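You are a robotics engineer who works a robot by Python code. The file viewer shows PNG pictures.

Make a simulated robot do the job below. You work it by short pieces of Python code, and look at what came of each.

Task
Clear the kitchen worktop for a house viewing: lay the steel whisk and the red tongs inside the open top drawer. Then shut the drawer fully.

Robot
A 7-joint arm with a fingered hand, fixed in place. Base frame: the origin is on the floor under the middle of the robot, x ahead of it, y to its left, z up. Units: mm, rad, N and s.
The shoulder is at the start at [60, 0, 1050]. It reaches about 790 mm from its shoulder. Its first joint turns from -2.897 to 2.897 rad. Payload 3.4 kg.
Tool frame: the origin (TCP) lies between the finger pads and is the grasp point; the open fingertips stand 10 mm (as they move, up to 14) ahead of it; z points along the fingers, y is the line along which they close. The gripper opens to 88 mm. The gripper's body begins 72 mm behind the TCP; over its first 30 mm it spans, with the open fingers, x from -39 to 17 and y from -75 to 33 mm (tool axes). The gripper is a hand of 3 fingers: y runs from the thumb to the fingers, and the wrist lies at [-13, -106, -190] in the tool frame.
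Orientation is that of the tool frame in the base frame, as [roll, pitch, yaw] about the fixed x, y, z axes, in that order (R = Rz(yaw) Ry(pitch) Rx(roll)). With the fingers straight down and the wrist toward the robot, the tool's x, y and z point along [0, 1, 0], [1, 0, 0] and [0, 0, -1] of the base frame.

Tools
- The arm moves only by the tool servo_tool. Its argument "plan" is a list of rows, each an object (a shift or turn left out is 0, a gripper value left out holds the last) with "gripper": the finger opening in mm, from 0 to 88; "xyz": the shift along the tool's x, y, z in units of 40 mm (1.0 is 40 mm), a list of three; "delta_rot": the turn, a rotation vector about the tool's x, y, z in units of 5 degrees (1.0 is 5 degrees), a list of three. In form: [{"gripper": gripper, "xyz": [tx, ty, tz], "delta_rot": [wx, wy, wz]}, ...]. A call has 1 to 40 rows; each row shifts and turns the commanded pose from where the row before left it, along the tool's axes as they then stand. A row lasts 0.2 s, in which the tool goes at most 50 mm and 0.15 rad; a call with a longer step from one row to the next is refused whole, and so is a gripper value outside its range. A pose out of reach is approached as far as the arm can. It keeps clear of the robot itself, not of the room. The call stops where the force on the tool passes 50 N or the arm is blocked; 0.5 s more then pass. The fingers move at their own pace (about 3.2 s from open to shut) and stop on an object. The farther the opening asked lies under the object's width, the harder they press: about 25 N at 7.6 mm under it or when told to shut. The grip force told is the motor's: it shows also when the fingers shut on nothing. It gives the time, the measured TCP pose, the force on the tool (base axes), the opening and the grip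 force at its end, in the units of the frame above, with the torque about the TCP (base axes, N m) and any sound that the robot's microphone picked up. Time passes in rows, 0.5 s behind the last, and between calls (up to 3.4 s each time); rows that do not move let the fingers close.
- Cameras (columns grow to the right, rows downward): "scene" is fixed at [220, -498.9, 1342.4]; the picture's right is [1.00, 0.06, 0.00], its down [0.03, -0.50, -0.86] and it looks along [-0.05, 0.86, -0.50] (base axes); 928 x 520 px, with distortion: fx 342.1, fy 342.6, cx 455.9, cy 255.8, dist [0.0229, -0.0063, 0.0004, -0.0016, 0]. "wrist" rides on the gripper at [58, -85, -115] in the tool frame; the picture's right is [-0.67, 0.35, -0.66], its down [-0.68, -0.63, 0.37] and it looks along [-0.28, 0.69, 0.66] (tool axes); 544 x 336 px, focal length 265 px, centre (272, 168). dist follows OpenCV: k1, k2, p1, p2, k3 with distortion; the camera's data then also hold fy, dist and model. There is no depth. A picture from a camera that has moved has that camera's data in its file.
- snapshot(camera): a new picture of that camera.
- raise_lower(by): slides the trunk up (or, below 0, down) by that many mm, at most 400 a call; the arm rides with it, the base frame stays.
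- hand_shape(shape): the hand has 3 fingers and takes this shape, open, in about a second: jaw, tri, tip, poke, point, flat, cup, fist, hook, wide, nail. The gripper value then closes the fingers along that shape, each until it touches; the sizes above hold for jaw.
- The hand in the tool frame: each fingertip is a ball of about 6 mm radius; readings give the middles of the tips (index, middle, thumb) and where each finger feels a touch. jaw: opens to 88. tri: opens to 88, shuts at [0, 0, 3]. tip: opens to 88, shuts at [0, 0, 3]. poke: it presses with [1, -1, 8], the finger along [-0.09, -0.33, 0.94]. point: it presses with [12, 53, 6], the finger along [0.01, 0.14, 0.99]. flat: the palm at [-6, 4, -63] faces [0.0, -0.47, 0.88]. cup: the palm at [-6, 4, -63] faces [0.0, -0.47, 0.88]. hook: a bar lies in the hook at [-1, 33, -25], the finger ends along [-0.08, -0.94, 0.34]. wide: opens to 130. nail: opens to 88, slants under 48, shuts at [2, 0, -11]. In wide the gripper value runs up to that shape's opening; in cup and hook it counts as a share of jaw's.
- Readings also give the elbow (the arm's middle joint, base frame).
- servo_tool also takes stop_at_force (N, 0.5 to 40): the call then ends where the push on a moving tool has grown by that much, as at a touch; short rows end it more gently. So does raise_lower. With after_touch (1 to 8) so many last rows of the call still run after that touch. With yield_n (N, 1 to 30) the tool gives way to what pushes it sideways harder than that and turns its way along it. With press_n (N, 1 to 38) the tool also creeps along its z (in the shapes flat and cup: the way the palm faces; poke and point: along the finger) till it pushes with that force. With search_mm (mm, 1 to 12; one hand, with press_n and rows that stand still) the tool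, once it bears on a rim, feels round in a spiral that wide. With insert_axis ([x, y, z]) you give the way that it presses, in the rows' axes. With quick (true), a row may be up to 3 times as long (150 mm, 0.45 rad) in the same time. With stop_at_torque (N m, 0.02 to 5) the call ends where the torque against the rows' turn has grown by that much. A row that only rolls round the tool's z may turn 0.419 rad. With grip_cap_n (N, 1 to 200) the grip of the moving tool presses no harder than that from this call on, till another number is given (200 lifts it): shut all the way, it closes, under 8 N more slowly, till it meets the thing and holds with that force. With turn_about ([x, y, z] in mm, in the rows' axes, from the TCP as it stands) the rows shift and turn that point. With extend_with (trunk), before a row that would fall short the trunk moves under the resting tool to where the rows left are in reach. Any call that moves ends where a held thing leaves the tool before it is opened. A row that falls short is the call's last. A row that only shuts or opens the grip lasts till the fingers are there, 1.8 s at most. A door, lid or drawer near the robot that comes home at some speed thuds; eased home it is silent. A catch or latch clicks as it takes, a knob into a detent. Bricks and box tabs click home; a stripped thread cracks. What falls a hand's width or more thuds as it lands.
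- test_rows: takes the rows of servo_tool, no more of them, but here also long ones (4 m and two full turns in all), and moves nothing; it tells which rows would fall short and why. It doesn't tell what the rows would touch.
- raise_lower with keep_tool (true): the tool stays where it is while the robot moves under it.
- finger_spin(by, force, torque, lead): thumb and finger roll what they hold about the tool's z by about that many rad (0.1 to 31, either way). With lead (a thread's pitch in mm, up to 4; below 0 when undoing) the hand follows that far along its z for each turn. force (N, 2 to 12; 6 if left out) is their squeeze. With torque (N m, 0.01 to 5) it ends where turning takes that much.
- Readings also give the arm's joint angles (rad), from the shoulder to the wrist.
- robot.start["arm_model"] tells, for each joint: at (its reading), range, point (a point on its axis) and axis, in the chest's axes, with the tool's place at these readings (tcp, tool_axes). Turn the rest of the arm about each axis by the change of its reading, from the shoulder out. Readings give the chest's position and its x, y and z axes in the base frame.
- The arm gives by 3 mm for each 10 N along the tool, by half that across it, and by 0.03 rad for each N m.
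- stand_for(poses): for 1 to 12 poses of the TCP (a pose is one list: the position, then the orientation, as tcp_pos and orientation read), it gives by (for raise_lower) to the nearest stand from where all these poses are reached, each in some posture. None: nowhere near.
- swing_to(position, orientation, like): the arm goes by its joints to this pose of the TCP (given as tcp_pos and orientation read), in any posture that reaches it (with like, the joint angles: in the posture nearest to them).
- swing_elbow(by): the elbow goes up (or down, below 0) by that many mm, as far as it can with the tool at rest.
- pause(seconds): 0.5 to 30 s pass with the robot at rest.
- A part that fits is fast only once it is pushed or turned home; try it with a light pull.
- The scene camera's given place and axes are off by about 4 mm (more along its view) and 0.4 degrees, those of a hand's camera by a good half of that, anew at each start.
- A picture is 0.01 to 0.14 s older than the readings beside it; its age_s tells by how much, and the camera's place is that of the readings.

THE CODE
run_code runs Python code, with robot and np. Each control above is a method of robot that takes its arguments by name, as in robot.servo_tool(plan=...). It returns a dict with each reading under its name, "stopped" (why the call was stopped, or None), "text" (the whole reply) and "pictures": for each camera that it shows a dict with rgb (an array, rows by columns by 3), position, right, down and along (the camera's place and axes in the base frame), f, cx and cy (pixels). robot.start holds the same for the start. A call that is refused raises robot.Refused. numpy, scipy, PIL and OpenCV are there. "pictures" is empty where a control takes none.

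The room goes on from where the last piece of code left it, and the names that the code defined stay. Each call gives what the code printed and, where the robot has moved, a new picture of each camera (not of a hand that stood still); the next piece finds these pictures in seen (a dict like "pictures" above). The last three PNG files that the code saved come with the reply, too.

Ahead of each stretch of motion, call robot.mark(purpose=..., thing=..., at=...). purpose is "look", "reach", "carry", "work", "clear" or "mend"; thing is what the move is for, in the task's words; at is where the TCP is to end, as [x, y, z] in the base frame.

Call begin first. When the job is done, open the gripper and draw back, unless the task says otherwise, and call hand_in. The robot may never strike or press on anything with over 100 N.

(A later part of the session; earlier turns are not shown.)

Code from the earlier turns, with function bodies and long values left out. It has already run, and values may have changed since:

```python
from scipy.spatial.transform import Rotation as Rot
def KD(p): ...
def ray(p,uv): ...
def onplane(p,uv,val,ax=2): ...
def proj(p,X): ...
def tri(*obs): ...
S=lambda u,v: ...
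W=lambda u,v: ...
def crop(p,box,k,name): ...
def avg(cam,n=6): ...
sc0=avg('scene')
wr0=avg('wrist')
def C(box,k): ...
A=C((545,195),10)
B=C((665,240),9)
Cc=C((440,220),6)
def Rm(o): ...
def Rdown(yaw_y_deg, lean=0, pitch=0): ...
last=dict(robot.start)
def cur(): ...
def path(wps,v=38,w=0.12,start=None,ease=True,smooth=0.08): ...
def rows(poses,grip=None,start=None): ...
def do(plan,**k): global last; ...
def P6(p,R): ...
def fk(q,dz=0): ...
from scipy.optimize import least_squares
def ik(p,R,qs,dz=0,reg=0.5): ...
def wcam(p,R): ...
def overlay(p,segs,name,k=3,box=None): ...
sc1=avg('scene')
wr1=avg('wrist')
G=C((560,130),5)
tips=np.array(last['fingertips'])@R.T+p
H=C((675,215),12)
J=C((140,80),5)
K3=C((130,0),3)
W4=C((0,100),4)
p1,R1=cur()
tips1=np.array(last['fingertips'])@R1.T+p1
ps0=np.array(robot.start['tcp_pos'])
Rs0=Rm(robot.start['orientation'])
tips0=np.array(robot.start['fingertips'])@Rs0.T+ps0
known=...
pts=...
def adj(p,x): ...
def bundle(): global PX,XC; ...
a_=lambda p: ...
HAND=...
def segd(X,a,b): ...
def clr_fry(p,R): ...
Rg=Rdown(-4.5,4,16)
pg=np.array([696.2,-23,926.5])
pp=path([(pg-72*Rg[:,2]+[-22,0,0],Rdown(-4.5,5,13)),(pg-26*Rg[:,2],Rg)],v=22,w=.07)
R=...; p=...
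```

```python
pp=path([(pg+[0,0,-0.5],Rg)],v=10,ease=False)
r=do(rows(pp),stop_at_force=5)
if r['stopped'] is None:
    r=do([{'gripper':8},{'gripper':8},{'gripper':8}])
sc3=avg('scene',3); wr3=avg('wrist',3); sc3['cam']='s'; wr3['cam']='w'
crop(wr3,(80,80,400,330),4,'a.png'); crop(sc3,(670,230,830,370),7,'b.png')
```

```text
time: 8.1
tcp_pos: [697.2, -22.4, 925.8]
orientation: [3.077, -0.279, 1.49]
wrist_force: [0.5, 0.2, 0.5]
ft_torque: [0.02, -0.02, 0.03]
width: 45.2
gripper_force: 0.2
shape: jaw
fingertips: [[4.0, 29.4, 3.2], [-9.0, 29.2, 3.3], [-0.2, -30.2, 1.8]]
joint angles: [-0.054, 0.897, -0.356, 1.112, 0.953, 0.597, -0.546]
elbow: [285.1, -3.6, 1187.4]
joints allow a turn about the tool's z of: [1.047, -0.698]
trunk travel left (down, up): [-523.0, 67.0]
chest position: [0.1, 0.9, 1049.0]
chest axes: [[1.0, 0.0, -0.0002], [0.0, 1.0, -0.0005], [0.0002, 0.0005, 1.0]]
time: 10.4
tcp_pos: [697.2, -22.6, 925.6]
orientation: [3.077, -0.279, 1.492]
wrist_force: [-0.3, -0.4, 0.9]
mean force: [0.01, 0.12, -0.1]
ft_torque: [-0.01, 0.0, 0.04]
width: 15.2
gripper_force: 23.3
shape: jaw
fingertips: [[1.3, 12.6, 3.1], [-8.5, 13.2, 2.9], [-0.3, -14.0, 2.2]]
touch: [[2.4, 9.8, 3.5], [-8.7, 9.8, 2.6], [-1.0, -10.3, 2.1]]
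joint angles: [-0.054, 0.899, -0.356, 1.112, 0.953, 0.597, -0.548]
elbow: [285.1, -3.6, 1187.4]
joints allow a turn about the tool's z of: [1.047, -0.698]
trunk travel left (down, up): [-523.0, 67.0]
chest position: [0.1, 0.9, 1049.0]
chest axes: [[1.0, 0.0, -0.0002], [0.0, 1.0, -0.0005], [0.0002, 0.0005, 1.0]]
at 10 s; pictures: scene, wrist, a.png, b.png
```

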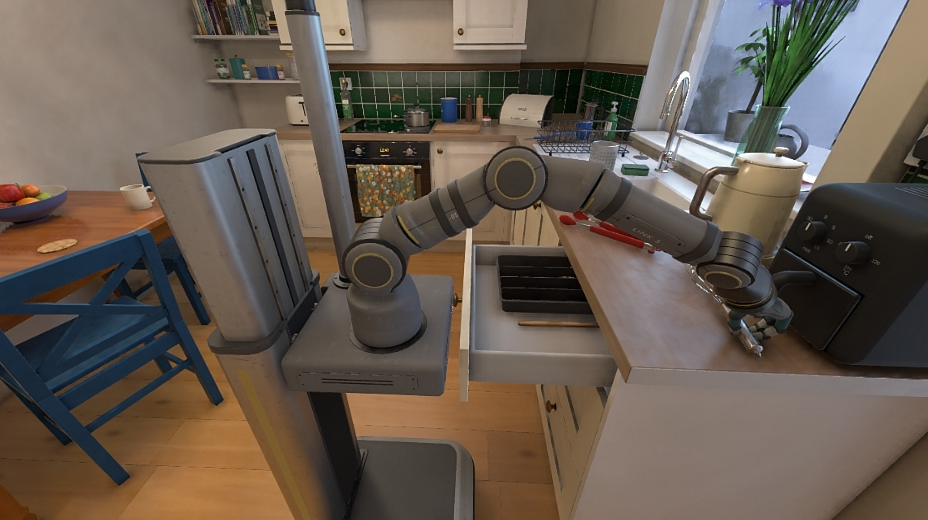

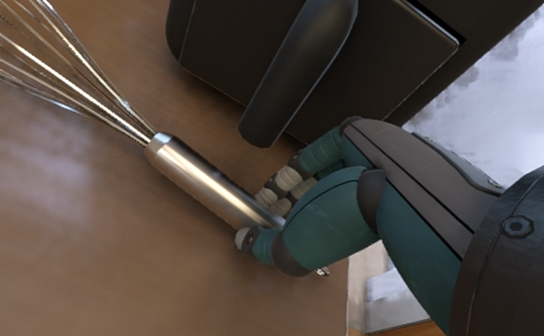

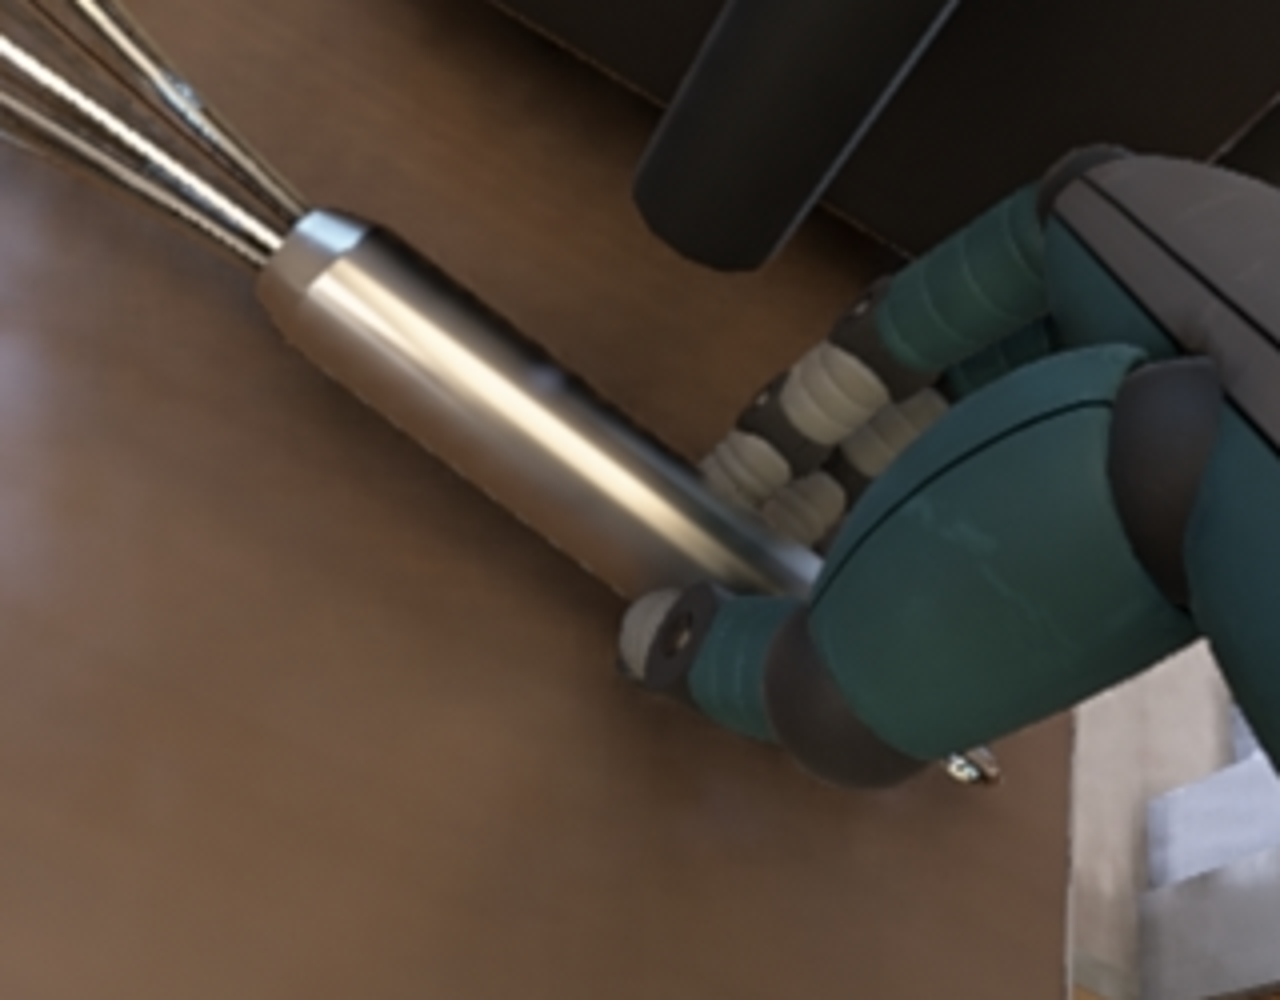

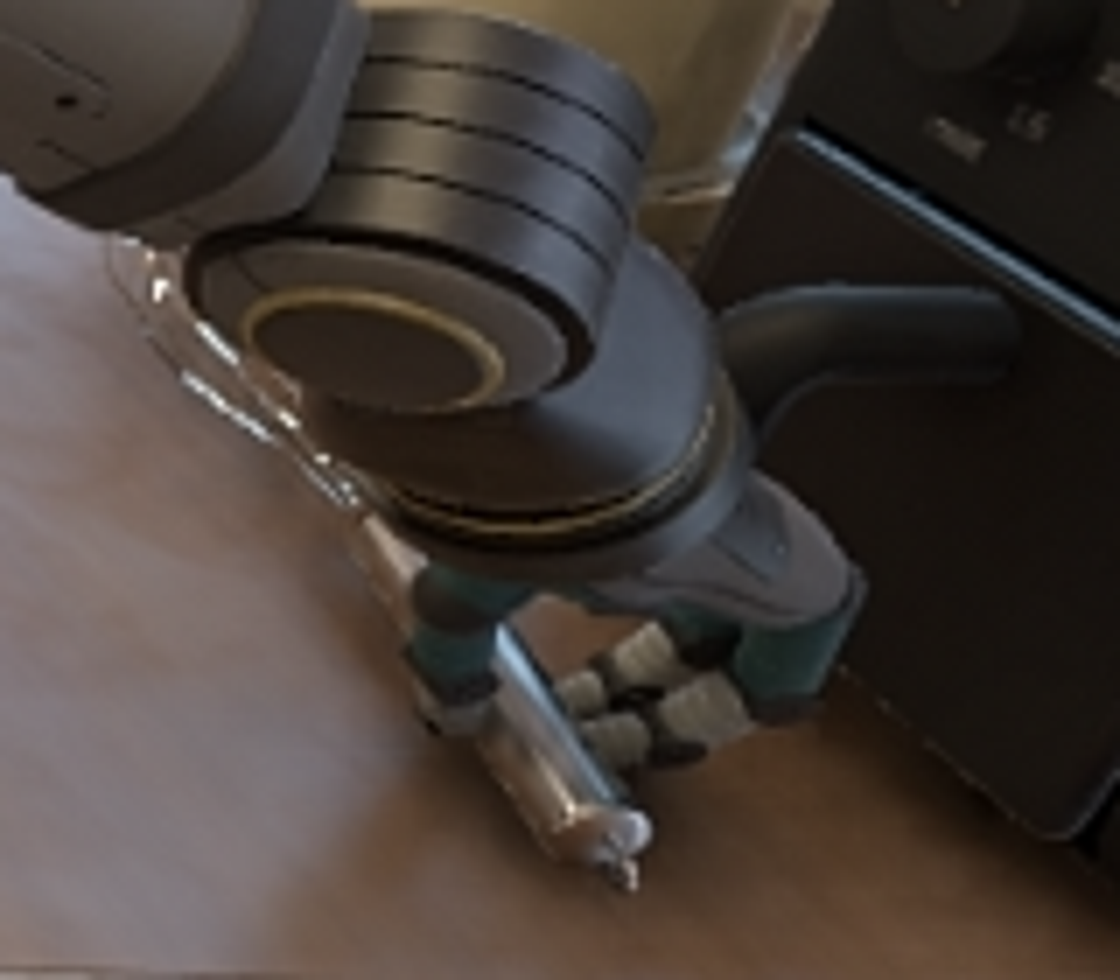

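```python
robot.mark(purpose='carry',thing='steel whisk',at=[335,68,768])
pG,RG_=cur()
pp=path([(pG+[-10,-3,14],RG_),(pG+[-45,-8,42],RG_)],v=13)
r=do(rows(pp))
sc4=avg('scene',3); wr4=avg('wrist',3); sc4['cam']='s'; wr4['cam']='w'
crop(wr4,(80,80,400,330),4,'a.png'); crop(sc4,(640,210,830,370),6,'b.png')
```

```text
time: 12.4
tcp_pos: [653.1, -30.8, 967.4]
orientation: [3.077, -0.277, 1.49]
wrist_force: [0.3, 0.0, -0.2]
ft_torque: [-0.05, 0.02, 0.0]
width: 14.7
gripper_force: 23.4
shape: jaw
fingertips: [[5.6, 12.7, 3.2], [-9.5, 14.2, 2.9], [-2.7, -14.5, 0.8]]
touch: [[6.0, 9.1, 3.6], [-10.2, 10.2, 2.4], [-2.1, -11.1, 2.4]]
joint angles: [-0.072, 0.654, -0.36, 1.377, 0.93, 0.59, -0.609]
elbow: [244.7, 0.4, 1236.1]
joints allow a turn about the tool's z of: [1.396, -1.047]
trunk travel left (down, up): [-523.0, 67.0]
chest position: [-0.0, 0.9, 1049.0]
chest axes: [[1.0, 0.0, -0.0001], [0.0, 1.0, -0.0005], [0.0001, 0.0005, 1.0]]
at 12 s; pictures: scene, wrist, a.png, b.png
```

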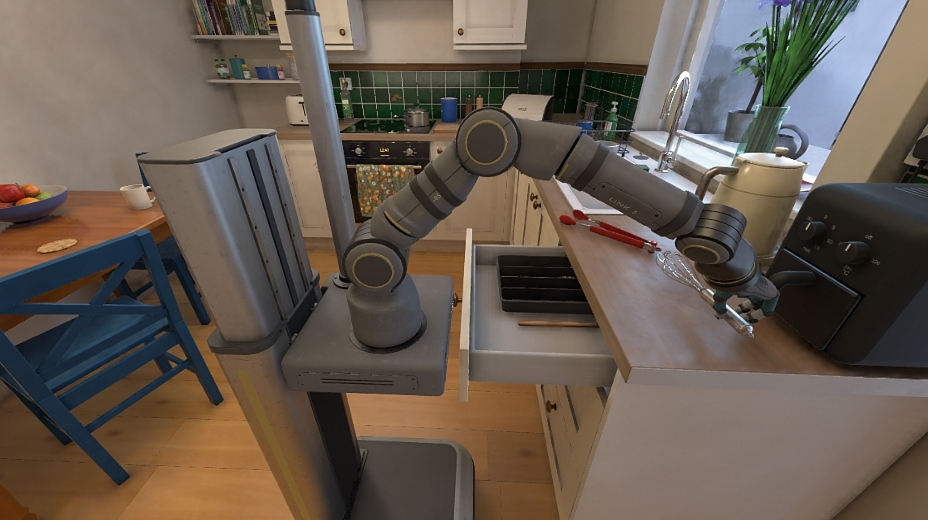

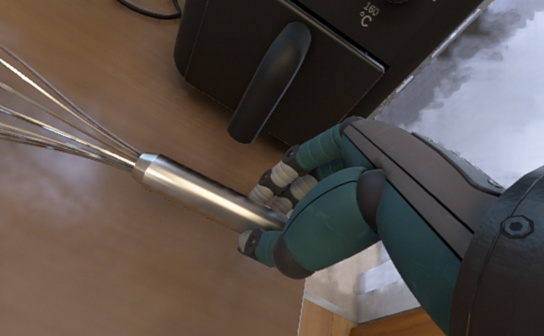

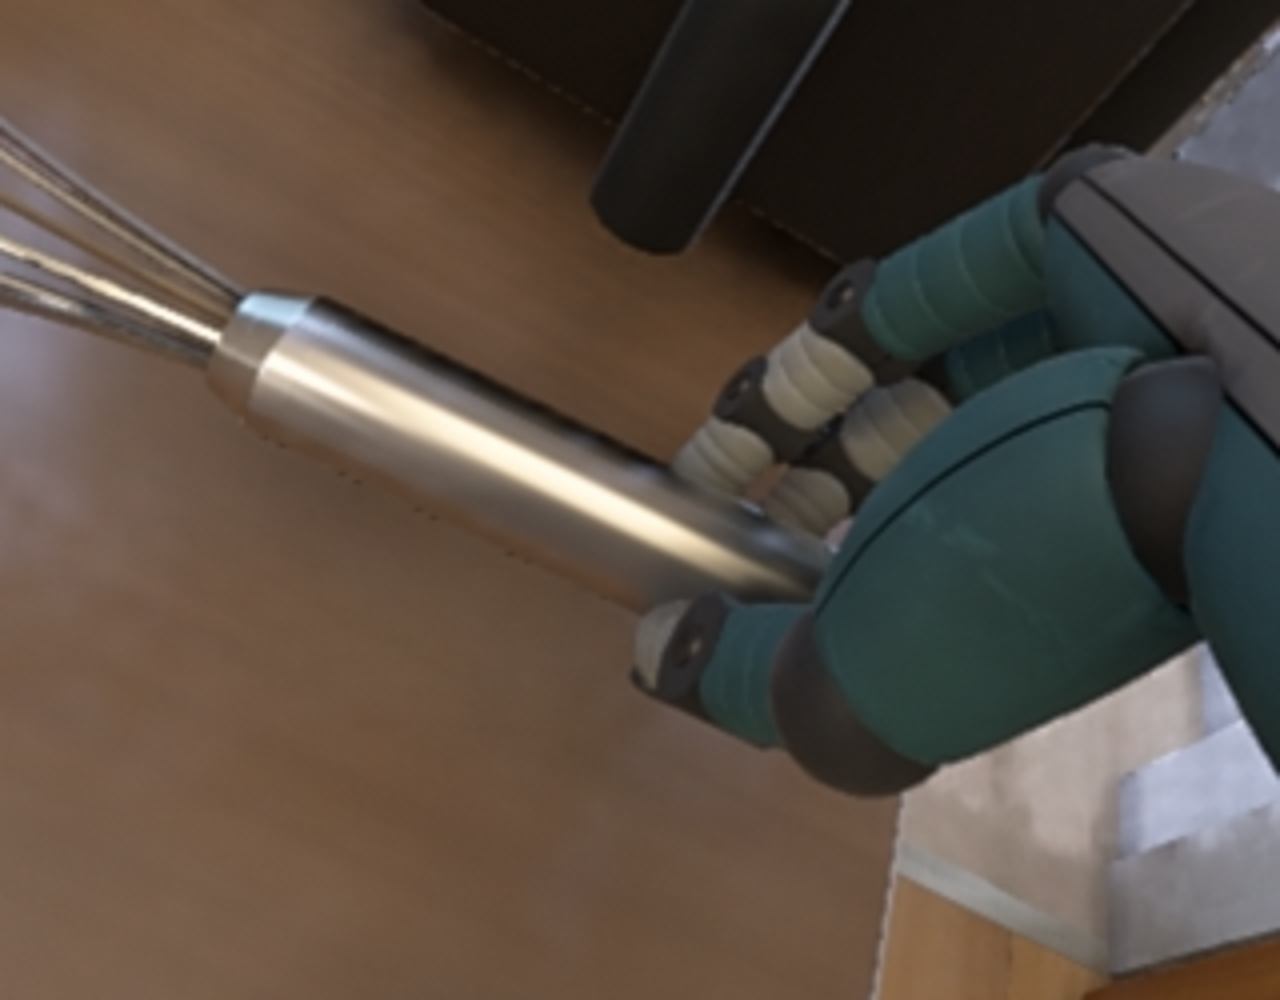

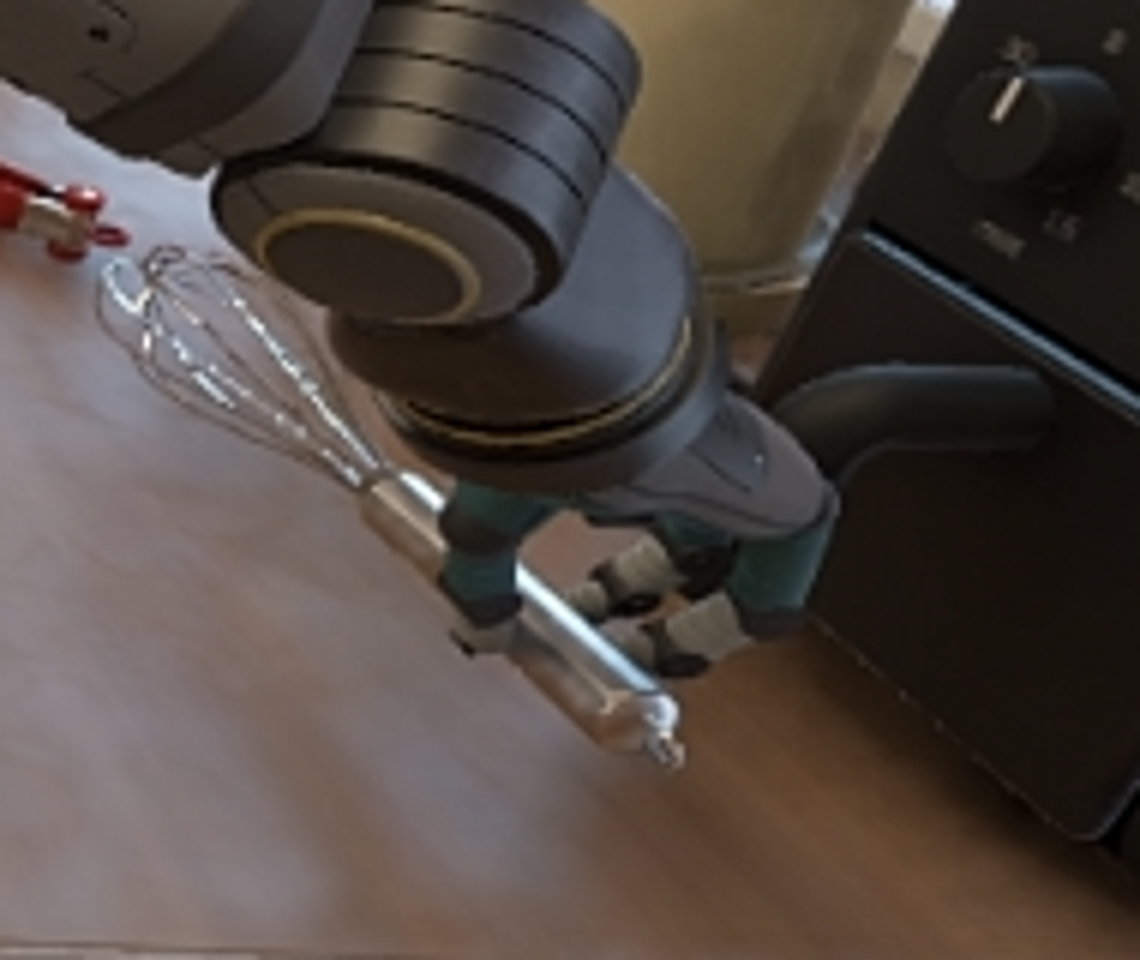

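```python
L4=C((80,80),4); M6=C((640,210),6)
p4,R4=cur()
nk,e=tri((a_(sc4),M6(375,490)),(a_(wr4),L4(228,335))); print('neck',nk,e,R4.T@(nk-p4))
cen=p4+R4@np.array([-2,-0.7,2.7])
d=(nk-cen)/np.linalg.norm(nk-cen); print('dir',d,np.degrees(np.arcsin(d[2])),np.linalg.norm(nk-cen))
def onsphere(p,uv,c,r,far=True):
    o,dd=ray(p,uv); b=(c-o)@dd; h=np.sqrt(max(0,r*r-((c-o)@(c-o)-b*b))); return o+dd*(b+h if far else b-h)
tip0=onplane(a_(sc0),B(215,160),942); print('tip0',tip0,np.linalg.norm(tip0-PX['neck']),np.linalg.norm(PX['ring']-PX['neck']))
print('tip',onsphere(a_(sc4),M6(138,265),nk,158),'ring',onsphere(a_(sc4),M6(665,750),nk,120.5,False))
for z in (941,950,960): print(z,onplane(a_(sc4),M6(138,265),z))
s_=a_(sc0)
print('front near top',onplane(s_,Cc(119,775),866),onplane(s_,Cc(168,775),866))
for z in (818,822,826): print('wall top z',z,onplane(s_,Cc(210,782),z),onplane(s_,Cc(1030,810),z),onplane(s_,Cc(216,157),z))
print('far floor',onplane(s_,Cc(216,271),458,1))
print('spoon',onplane(s_,Cc(470,620),757),onplane(s_,Cc(950,630),757),'tray',onplane(s_,Cc(385,551),751))
print('far wall top',tri((s_,Cc(216,157)),(a_(wr0),W4(412,553))))
```

```text
neck [652.682  42.806 961.538] [0.6, 0.6] [68.933 -8.003 25.229]
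dir [ 0.003  0.999 -0.036] -2.053612406569677 74.78241628949615
tip0 [716.939 203.589 942.   ] 155.20730016038186 120.43950525624037
tip [655.553 200.469 951.641] ring [656.007 -77.538 966.688]
941 [667.328 219.546 941.   ]
950 [657.369 203.411 950.   ]
960 [646.304 185.484 960.   ]
front near top [201.376 -31.693 866.   ] [216.818 -30.966 866.   ]
wall top z 818 [230.973  13.88  818.   ] [508.67   15.225 818.   ] [232.109 465.902 818.   ]
wall top z 822 [230.898   9.947 822.   ] [506.484  11.282 822.   ] [232.025 458.535 822.   ]
wall top z 826 [230.822   6.015 826.   ] [504.298   7.34  826.   ] [231.941 451.167 826.   ]
far floor [233.783 458.    751.175]
spoon [341.976 171.822 757.   ] [542.762 175.684 757.   ] tray [309.995 223.038 751.   ]
far wall top (array([235.564, 456.423, 824.31 ]), [3.7, 3.7])
at 12 s; pictures: none, as the robot has not moved
```

```python
BOX={'top':((480,-99,871),(1100,1200,910.5)),'front':((201,-32,714),(218,497,866)),'fwall':((218,-4,735),(232,472,823)),'nwall':((218,-4,735),(700,10,823)),'floor':((218,-4,735),(700,472,751)),
     'tray':((302,219,751),(640,450,796)),'spoon':((342,166,751),(640,180,763)),'rail':((500,-80,845),(560,500,872)),'stile':((500,-80,100),(560,-8,872)),'fryer':((714,-90,910),(1000,100,1160)),'kettle':((750,220,910),(1000,420,1180))}
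def boxd(X,b):
    lo,hi=np.array(b[0]),np.array(b[1]); q=np.maximum(lo-X,X-hi); return np.linalg.norm(np.maximum(q,0))+min(q.max(),0)
def clr(p,R,balls,skip=()):
    return min((round(float(boxd(p+R@np.array(c),b)-r),1),n,i) for i,(c,r) in enumerate(balls) for n,b in BOX.items() if n not in skip)
def hand(w):
    h=[];s=(w-45)/2
    for i,(c,r) in enumerate(HAND):
        k={0:1,1:.75,2:.55,3:.35,4:.15,6:1,7:.75,8:.35,9:.15,11:-1,12:-.8,13:-.45,14:-.2}.get(i,0)
        h.append(((c[0],c[1]+k*s,c[2]),r))
    return h
wc=np.array([-2,-0.7,2.7]); wd=R4.T@(onsphere(a_(sc4),M6(138,265),nk,156)-cen); wd/=np.linalg.norm(wd); print(wd)
def whisk(): return [(wc+wd*s,r) for s,r in [(-47,5),(-28,11),(0,11),(35,11),(70,11),(130,19),(170,29),(198,33)]]
def Robj(dirt,yaw,tilt,roll=0):
    # tool orientation for which the tool-frame direction dirt has this yaw and tilt; roll 0: tool y level
    a=dirt; b=np.array([0,1.,0]); b=b-a*(a@b); b/=np.linalg.norm(b); T=np.c_[a,b,np.cross(a,b)]
    return Rdown(yaw-90,roll,tilt)@T.T
carry=[((590,-22,1005),Robj(wd,78,0,4)),((420,25,1020),Robj(wd,38,0,3)),((262,66,985),Robj(wd,0,-4,3))]
ins=[((245,66,930),Robj(wd,0,-19,3)),((285,66,868),Robj(wd,-1,-18,4)),((320,66,812),Robj(wd,-2,-6,5)),((345,66,768),Robj(wd,-3,4.5,5))]
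pp=path(carry,v=26,w=.085)
p2=path(ins,v=18,w=.07,start=pp[-1])
for p,R in pp+p2: print(p.round(),clr(p,R,hand(18)),clr(p,R,whisk()))
print(len(pp),len(p2)); print(robot.test_rows(plan=rows(pp[1::2]+p2))['text'])
print('spoon head',onplane(a_(wr0),W4(1070,445),757))
```

```text
[ 0.945 -0.093  0.315]
[645. -30. 973.] (23.7, 'fryer', 8) (18.0, 'top', 7)
[629. -28. 985.] (41.0, 'fryer', 8) (33.0, 'top', 7)
[607. -25. 999.] (65.0, 'fryer', 8) (50.5, 'top', 7)
[ 586.  -21. 1006.] (84.5, 'top', 6) (59.1, 'top', 7)
[ 565.  -17. 1009.] (87.8, 'top', 6) (63.2, 'top', 7)
[ 544.  -12. 1012.] (90.6, 'top', 6) (66.6, 'top', 7)
[ 524.   -6. 1014.] (93.0, 'top', 6) (69.3, 'top', 7)
[ 503.    0. 1016.] (95.0, 'top', 6) (71.3, 'top', 7)
[ 483.    6. 1018.] (96.5, 'top', 6) (72.7, 'top', 7)
[ 463.   13. 1019.] (98.3, 'top', 6) (73.5, 'top', 7)
[ 443.   19. 1020.] (103.6, 'top', 6) (73.7, 'top', 7)
[ 423.   24. 1020.] (111.7, 'top', 0) (73.3, 'top', 7)
[ 402.   30. 1019.] (120.7, 'top', 0) (72.0, 'top', 7)
[ 382.   35. 1018.] (131.3, 'top', 0) (69.0, 'top', 7)
[ 362.   40. 1015.] (143.4, 'top', 0) (64.4, 'top', 7)
[ 342.   45. 1010.] (156.7, 'top', 0) (58.6, 'top', 7)
[ 323.   51. 1005.] (161.3, 'front', 6) (51.5, 'top', 7)
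[303.  56. 999.] (144.7, 'front', 6) (43.5, 'top', 7)
[283.  61. 993.] (129.0, 'front', 6) (34.7, 'top', 7)
[269.  64. 988.] (118.5, 'front', 6) (29.7, 'top', 7)
[262.  66. 985.] (113.9, 'front', 6) (28.5, 'top', 7)
[258.  66. 980.] (108.5, 'front', 6) (19.7, 'top', 7)
[253.  66. 970.] (98.0, 'front', 6) (7.5, 'top', 7)
[248.  66. 956.] (84.1, 'front', 6) (9.4, 'top', 7)
[246.  66. 942.] (70.5, 'front', 6) (15.0, 'top', 7)
[245.  66. 928.] (57.0, 'front', 6) (17.7, 'top', 7)
[250.  66. 914.] (45.3, 'front', 6) (18.0, 'top', 7)
[259.  66. 900.] (39.0, 'front', 6) (18.4, 'top', 7)
[272.  66. 886.] (40.9, 'front', 6) (16.4, 'rail', 7)
[283.  66. 871.] (45.7, 'front', 7) (16.0, 'rail', 7)
[292.  66. 857.] (43.2, 'nwall', 7) (12.3, 'floor', 7)
[301.  66. 842.] (31.5, 'nwall', 7) (7.7, 'floor', 7)
[310.  66. 828.] (22.8, 'nwall', 7) (6.2, 'floor', 7)
[319.  66. 813.] (19.3, 'nwall', 8) (4.5, 'floor', 7)
[328.  66. 799.] (12.1, 'nwall', 8) (1.4, 'floor', 7)
[336.  66. 784.] (12.1, 'nwall', 8) (-1.3, 'floor', 7)
[342.  66. 773.] (11.4, 'floor', 6) (-3.0, 'floor', 7)
[345.  66. 768.] (5.9, 'floor', 6) (-3.8, 'floor', 7)
21 17
every row is in reach
fingertips at the last pose, as now bent (base frame): [[348.0, 53.0, 769.0], [333.0, 52.0, 763.0], [343.0, 79.0, 765.0]]
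spoon head [565.67  172.931 757.   ]
at 12 s; pictures: scene, wrist
```

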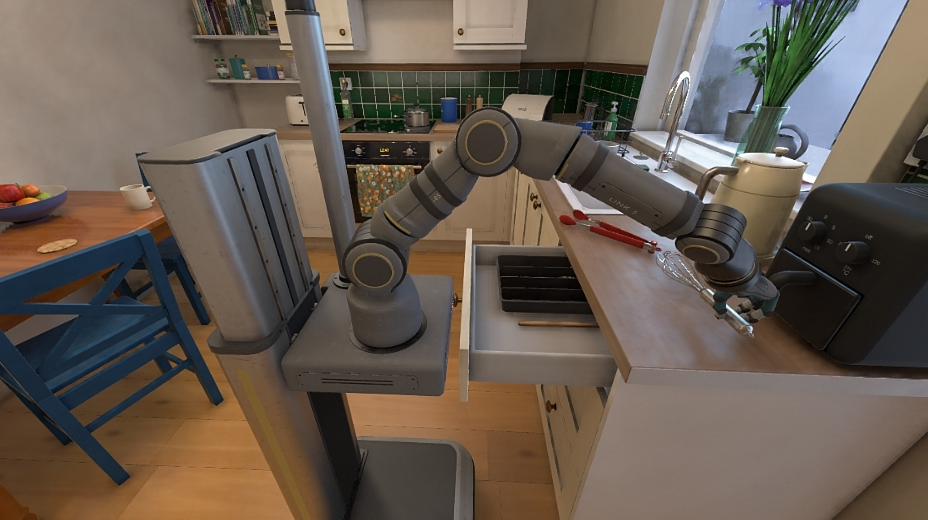

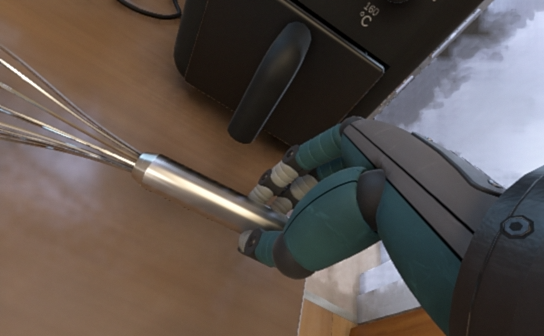

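```python
carry=[((590,-22,1008),Robj(wd,78,1,4)),((420,25,1022),Robj(wd,38,1,3)),((246,66,985),Robj(wd,0,-4,3))]
pp=path(carry,v=24,w=.08)
t=robot.test_rows(plan=rows(pp))['text']; print(t)
if t.startswith('every'):
    r=do(rows(pp))
    sc5=avg('scene',4); wr5=avg('wrist',4); sc5['cam']='s'; wr5['cam']='w'
    p5,R5=cur(); segs=[([p5+R5@(wc+wd*s) for s in(-47,0,75,231)],'yellow')]
    overlay(a_(wr5),segs,'a.png',3); overlay(a_(sc5),segs,'b.png',6,(410,190,640,400))
```

```text
every row is in reach
fingertips at the last pose, as now bent (base frame): [[250.0, 53.0, 985.0], [234.0, 52.0, 981.0], [243.0, 79.0, 983.0]]
time: 18.3
tcp_pos: [244.2, 64.6, 985.5]
orientation: [3.082, -0.257, -0.069]
wrist_force: [0.3, -0.2, -0.8]
ft_torque: [0.0, 0.05, -0.02]
width: 14.4
gripper_force: 20.1
shape: jaw
fingertips: [[7.1, 14.2, 2.7], [-8.8, 7.9, 0.6], [5.2, -13.3, 2.1]]
touch: [[8.2, 10.6, 3.7], [-5.4, 6.1, -1.2], [5.1, -9.8, 2.1]]
joint angles: [-0.995, -0.304, -0.045, 2.482, -0.539, 1.524, 2.875]
elbow: [34.3, -40.4, 1305.7]
joints allow a turn about the tool's z of: [0.349, -0.175]
trunk travel left (down, up): [-523.0, 67.0]
chest position: [-1.5, 0.8, 1050.5]
chest axes: [[1.0, 0.0, 0.0008], [0.0, 1.0, -0.0007], [-0.0008, 0.0007, 1.0]]
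at 18 s; pictures: scene, wrist, a.png, b.png
```

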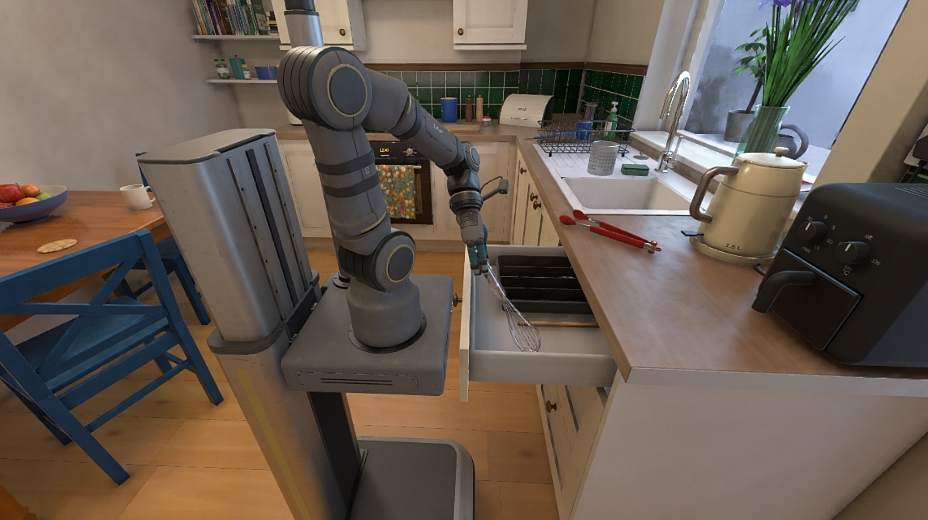

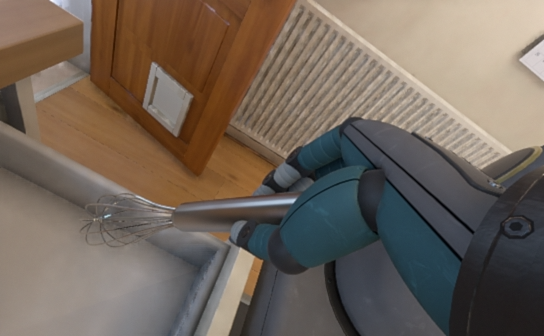

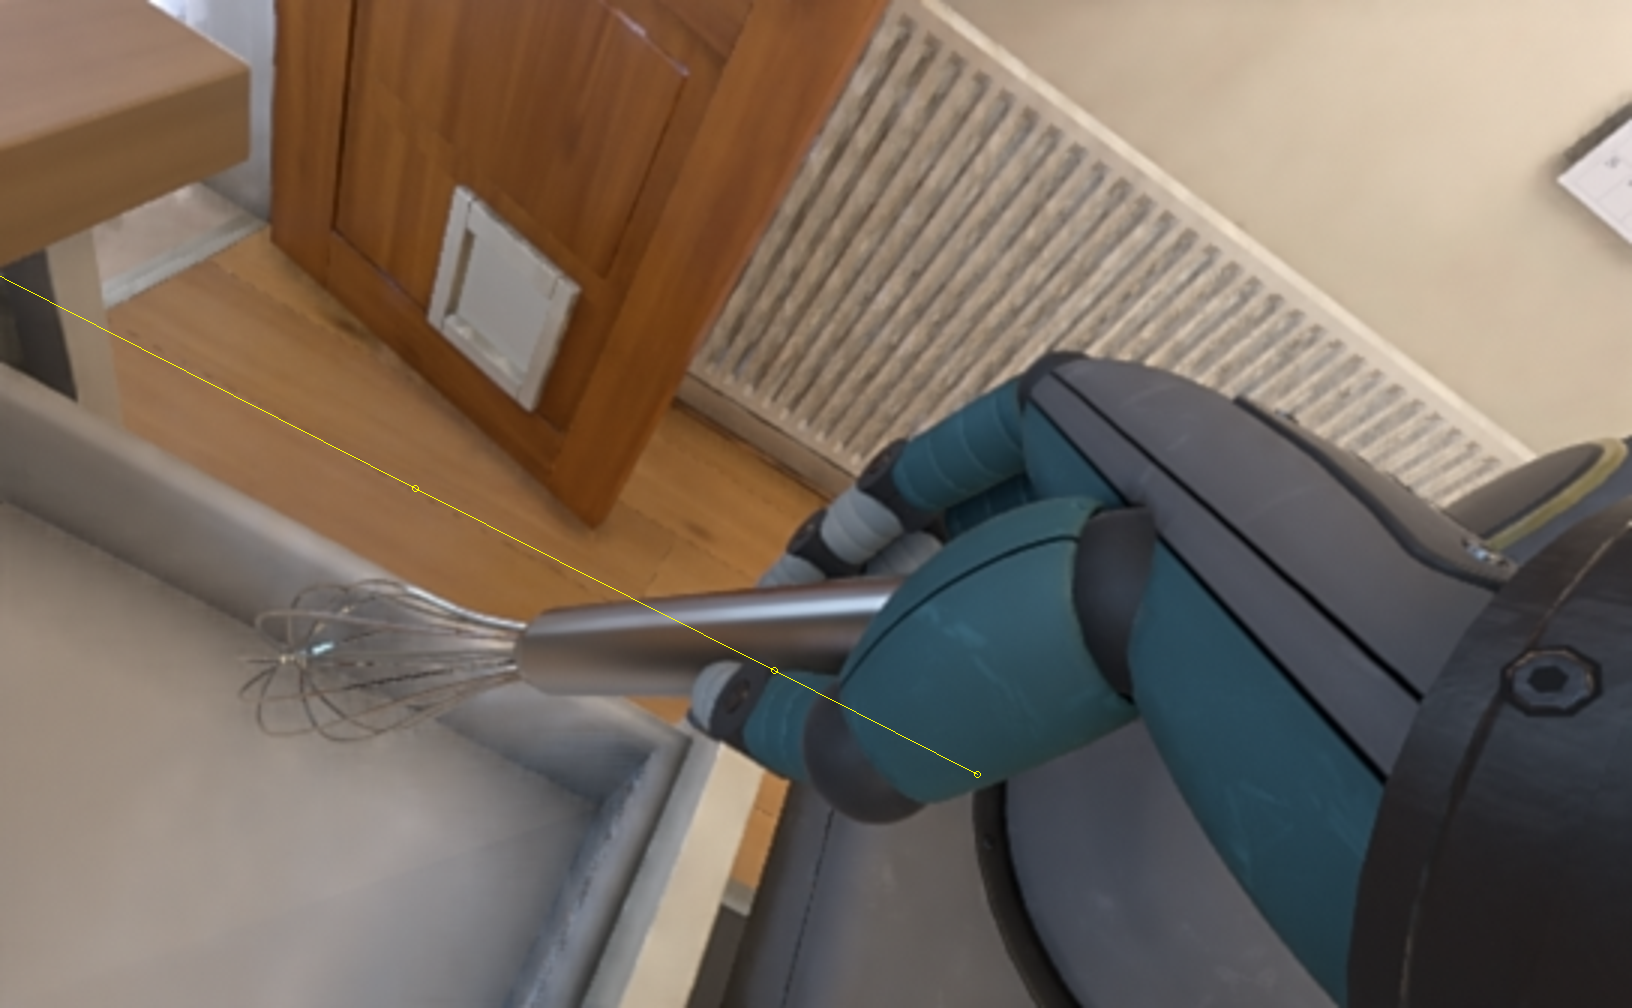

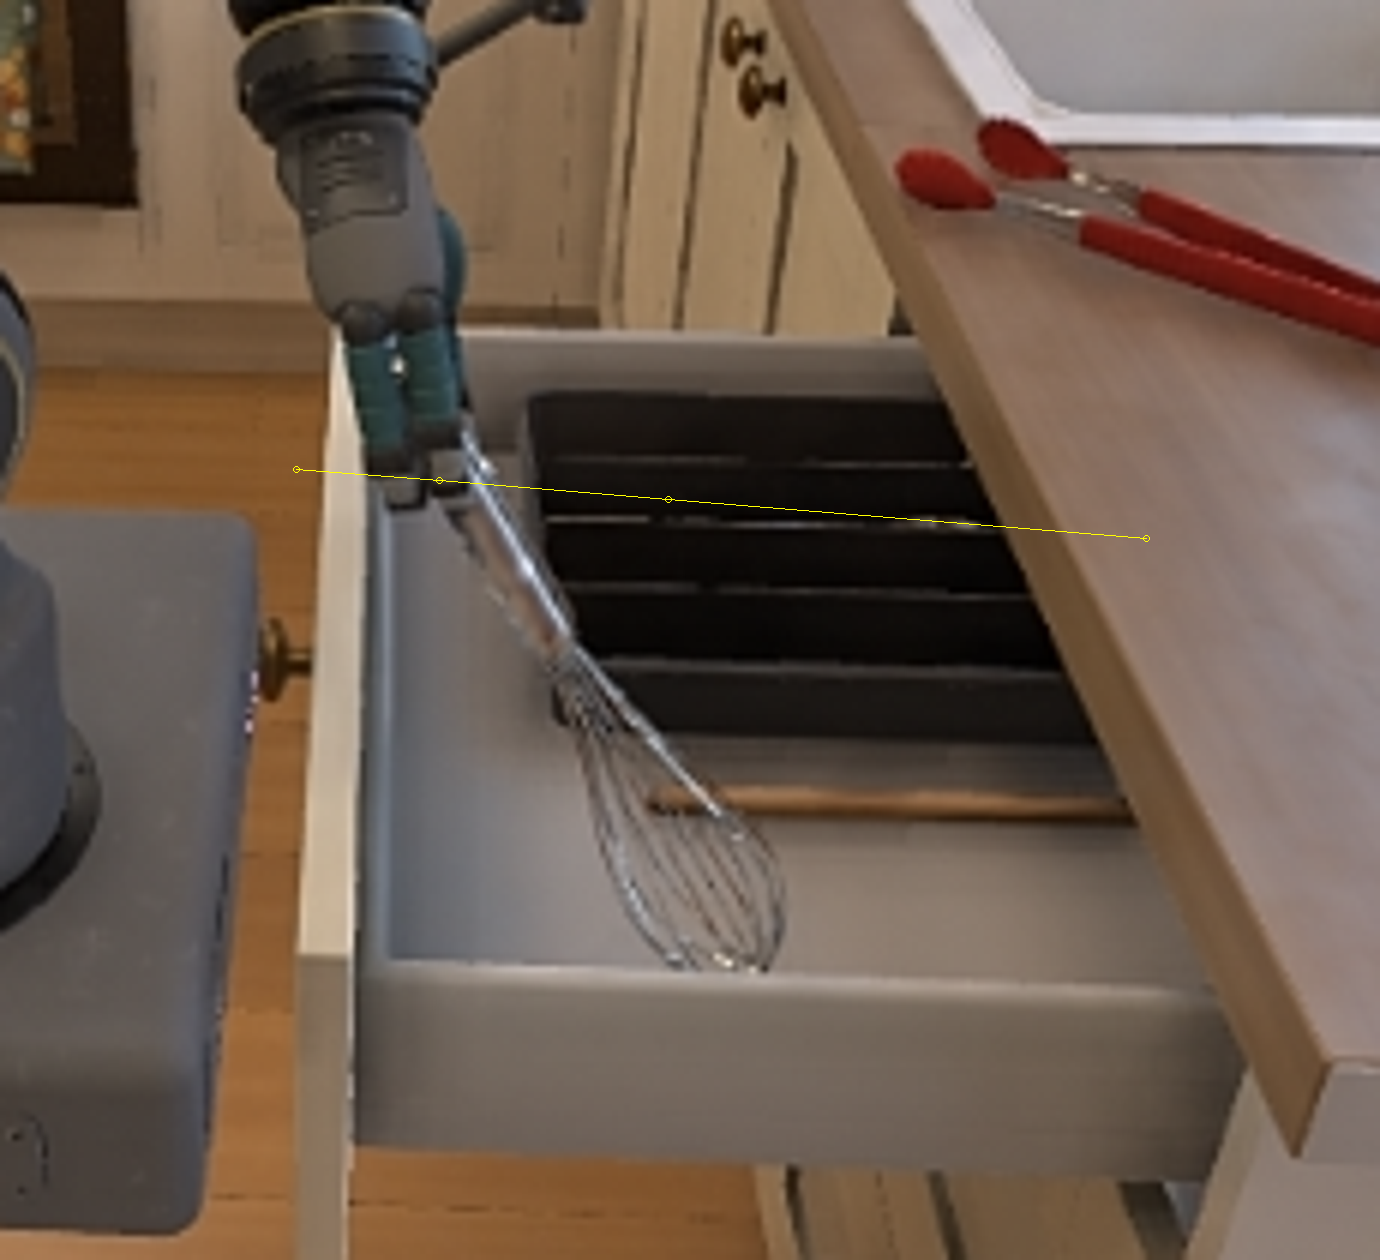

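```python
N6=C((410,190),6)
s_=a_(sc5); w_=a_(wr5)
nk5,e=tri((s_,N6(560,660)),(w_,W(530,652))); print('neck',nk5,e)
tp5,e=tri((s_,N6(752,978)),(w_,W(292,660))); print('tip',tp5,e,np.linalg.norm(tp5-nk5))
bc5,e=tri((s_,N6(708,900)),(w_,W(335,660))); print('balloon',bc5,e)
d=(tp5-nk5)/np.linalg.norm(tp5-nk5); print(d,np.degrees(np.arcsin(d[2])),R5.T@d)
wc=np.array([6.3,0.4,2.7]); c5=p5+R5@wc; print(c5,(tp5-c5)/np.linalg.norm(tp5-c5),np.linalg.norm(tp5-c5))
print('inner top corner',tri((s_,N6(390,962)),(w_,W(655,750))))
print('worktop corner',tri((s_,N6(1328,1060)),(w_,W(249,66))),tri((s_,N6(1297,1157)),(w_,W(249,160))))
for y in (8,12): print('floor corner',onplane(w_,W(603,803),y,1),onplane(w_,W(5,500),y,1))
print('floor corner x',onplane(w_,W(603,803),232,0))
print('stile',onplane(w_,W(78,398),-20,1),onplane(w_,W(122,425),-65,1))
```

```text
neck [286.112  52.85  920.278] [0.6, 0.6]
tip [359.86   32.702 797.476] [0.1, 0.1] 144.6544577375482
balloon [341.909  38.491 828.257] [0.2, 0.2]
[ 0.51  -0.139 -0.849] -58.095178324066644 [0.285 0.047 0.957]
[250.917  63.574 984.518] [ 0.498 -0.141 -0.855] 218.64595903849067
inner top corner (array([231.061,  10.518, 821.384]), [0.2, 0.2])
worktop corner (array([481.53 , -99.031, 909.978]), [0.1, 0.1]) (array([481.981, -98.983, 871.291]), [0.5, 0.5])
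floor corner [230.647   8.    749.741] [495.56    8.    746.155]
floor corner [231.964  12.    759.545] [489.645  12.    756.056]
floor corner x [232.     12.111 759.816]
stile [486.167 -20.    791.882] [518.426 -65.    707.509]
at 18 s; pictures: none, as the robot has not moved
```

```python
wd=R5.T@(tp5-c5); wd/=np.linalg.norm(wd)
def whisk(): return [(wc+wd*s,r) for s,r in [(-50,5),(-30,11),(0,11),(35,11),(68,11),(125,19),(165,29),(190,32)]]
BOX['floor']=((218,-4,735),(700,472,752))
pp=path([((295,73,976),Rdown(-92,1,19)),((356,72,950),Rdown(-91,0,25))],v=16,w=.04)
for p,R in pp: print(p.round(),clr(p,R,hand(18)),clr(p,R,whisk()),(p+R@(wc+wd*190)).round())
t=robot.test_rows(plan=rows(pp+[(np.array([362,66,860.]),Rdown(-91,3,30)),(np.array([385,64,767.]),Rdown(-91,5,32))]))['text']; print(t)
if t.startswith('every'):
    robot.mark(purpose='carry',thing='steel whisk',at=[385,64,767])
    r=do(rows(pp))
    sc6=avg('scene',4); wr6=avg('wrist',4); sc6['cam']='s'; wr6['cam']='w'
    p6,R6=cur(); segs=[([p6+R6@(wc+wd*s) for s in(-47,0,73,220)],'yellow')]
    overlay(a_(wr6),segs,'a.png',3); overlay(a_(sc6),segs,'b.png',6,(410,190,640,400))
```

```text
[249.  66. 985.] (110.7, 'front', 6) (-2.7, 'nwall', 7) [352.  39. 822.]
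[260.  68. 984.] (111.5, 'front', 6) (2.3, 'nwall', 7) [365.  44. 822.]
[274.  71. 981.] (113.6, 'front', 6) (8.4, 'nwall', 7) [383.  50. 821.]
[288.  73. 978.] (116.9, 'front', 6) (12.7, 'nwall', 7) [401.  55. 821.]
[302.  73. 974.] (121.4, 'front', 6) (14.8, 'nwall', 7) [418.  57. 819.]
[315.  73. 970.] (126.4, 'front', 6) (16.3, 'nwall', 7) [435.  58. 817.]
[329.  73. 964.] (131.8, 'front', 7) (17.5, 'nwall', 7) [452.  59. 814.]
[342.  73. 958.] (130.7, 'nwall', 6) (14.0, 'rail', 7) [469.  60. 811.]
[351.  72. 953.] (124.6, 'top', 0) (9.5, 'rail', 7) [481.  60. 808.]
[356.  72. 950.] (119.4, 'top', 0) (6.4, 'rail', 6) [487.  60. 807.]
every row is in reach
fingertips at the last pose, as now bent (base frame): [[393.0, 51.0, 770.0], [378.0, 56.0, 762.0], [391.0, 77.0, 767.0]]
time: 20.9
tcp_pos: [356.9, 72.1, 948.9]
orientation: [3.136, -0.437, -0.021]
wrist_force: [0.0, 0.0, -0.5]
ft_torque: [0.03, 0.05, -0.02]
width: 11.6
gripper_force: 13.8
shape: jaw
fingertips: [[9.5, 13.2, 3.2], [-8.5, 6.8, 1.0], [-1.5, -12.0, 2.1]]
touch: [[6.5, 10.1, 3.2], [-6.4, 5.5, -0.2], [0.1, -7.9, 2.1]]
joint angles: [-0.855, -0.014, -0.14, 2.367, -0.826, 1.164, 2.948]
elbow: [80.9, 18.9, 1312.2]
joints allow a turn about the tool's z of: [0.175, -0.349]
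trunk travel left (down, up): [-523.0, 67.0]
chest position: [-1.3, 0.9, 1050.6]
chest axes: [[1.0, 0.0, 0.0006], [0.0, 1.0, -0.0008], [-0.0006, 0.0008, 1.0]]
at 21 s; pictures: scene, wrist, a.png, b.png
```

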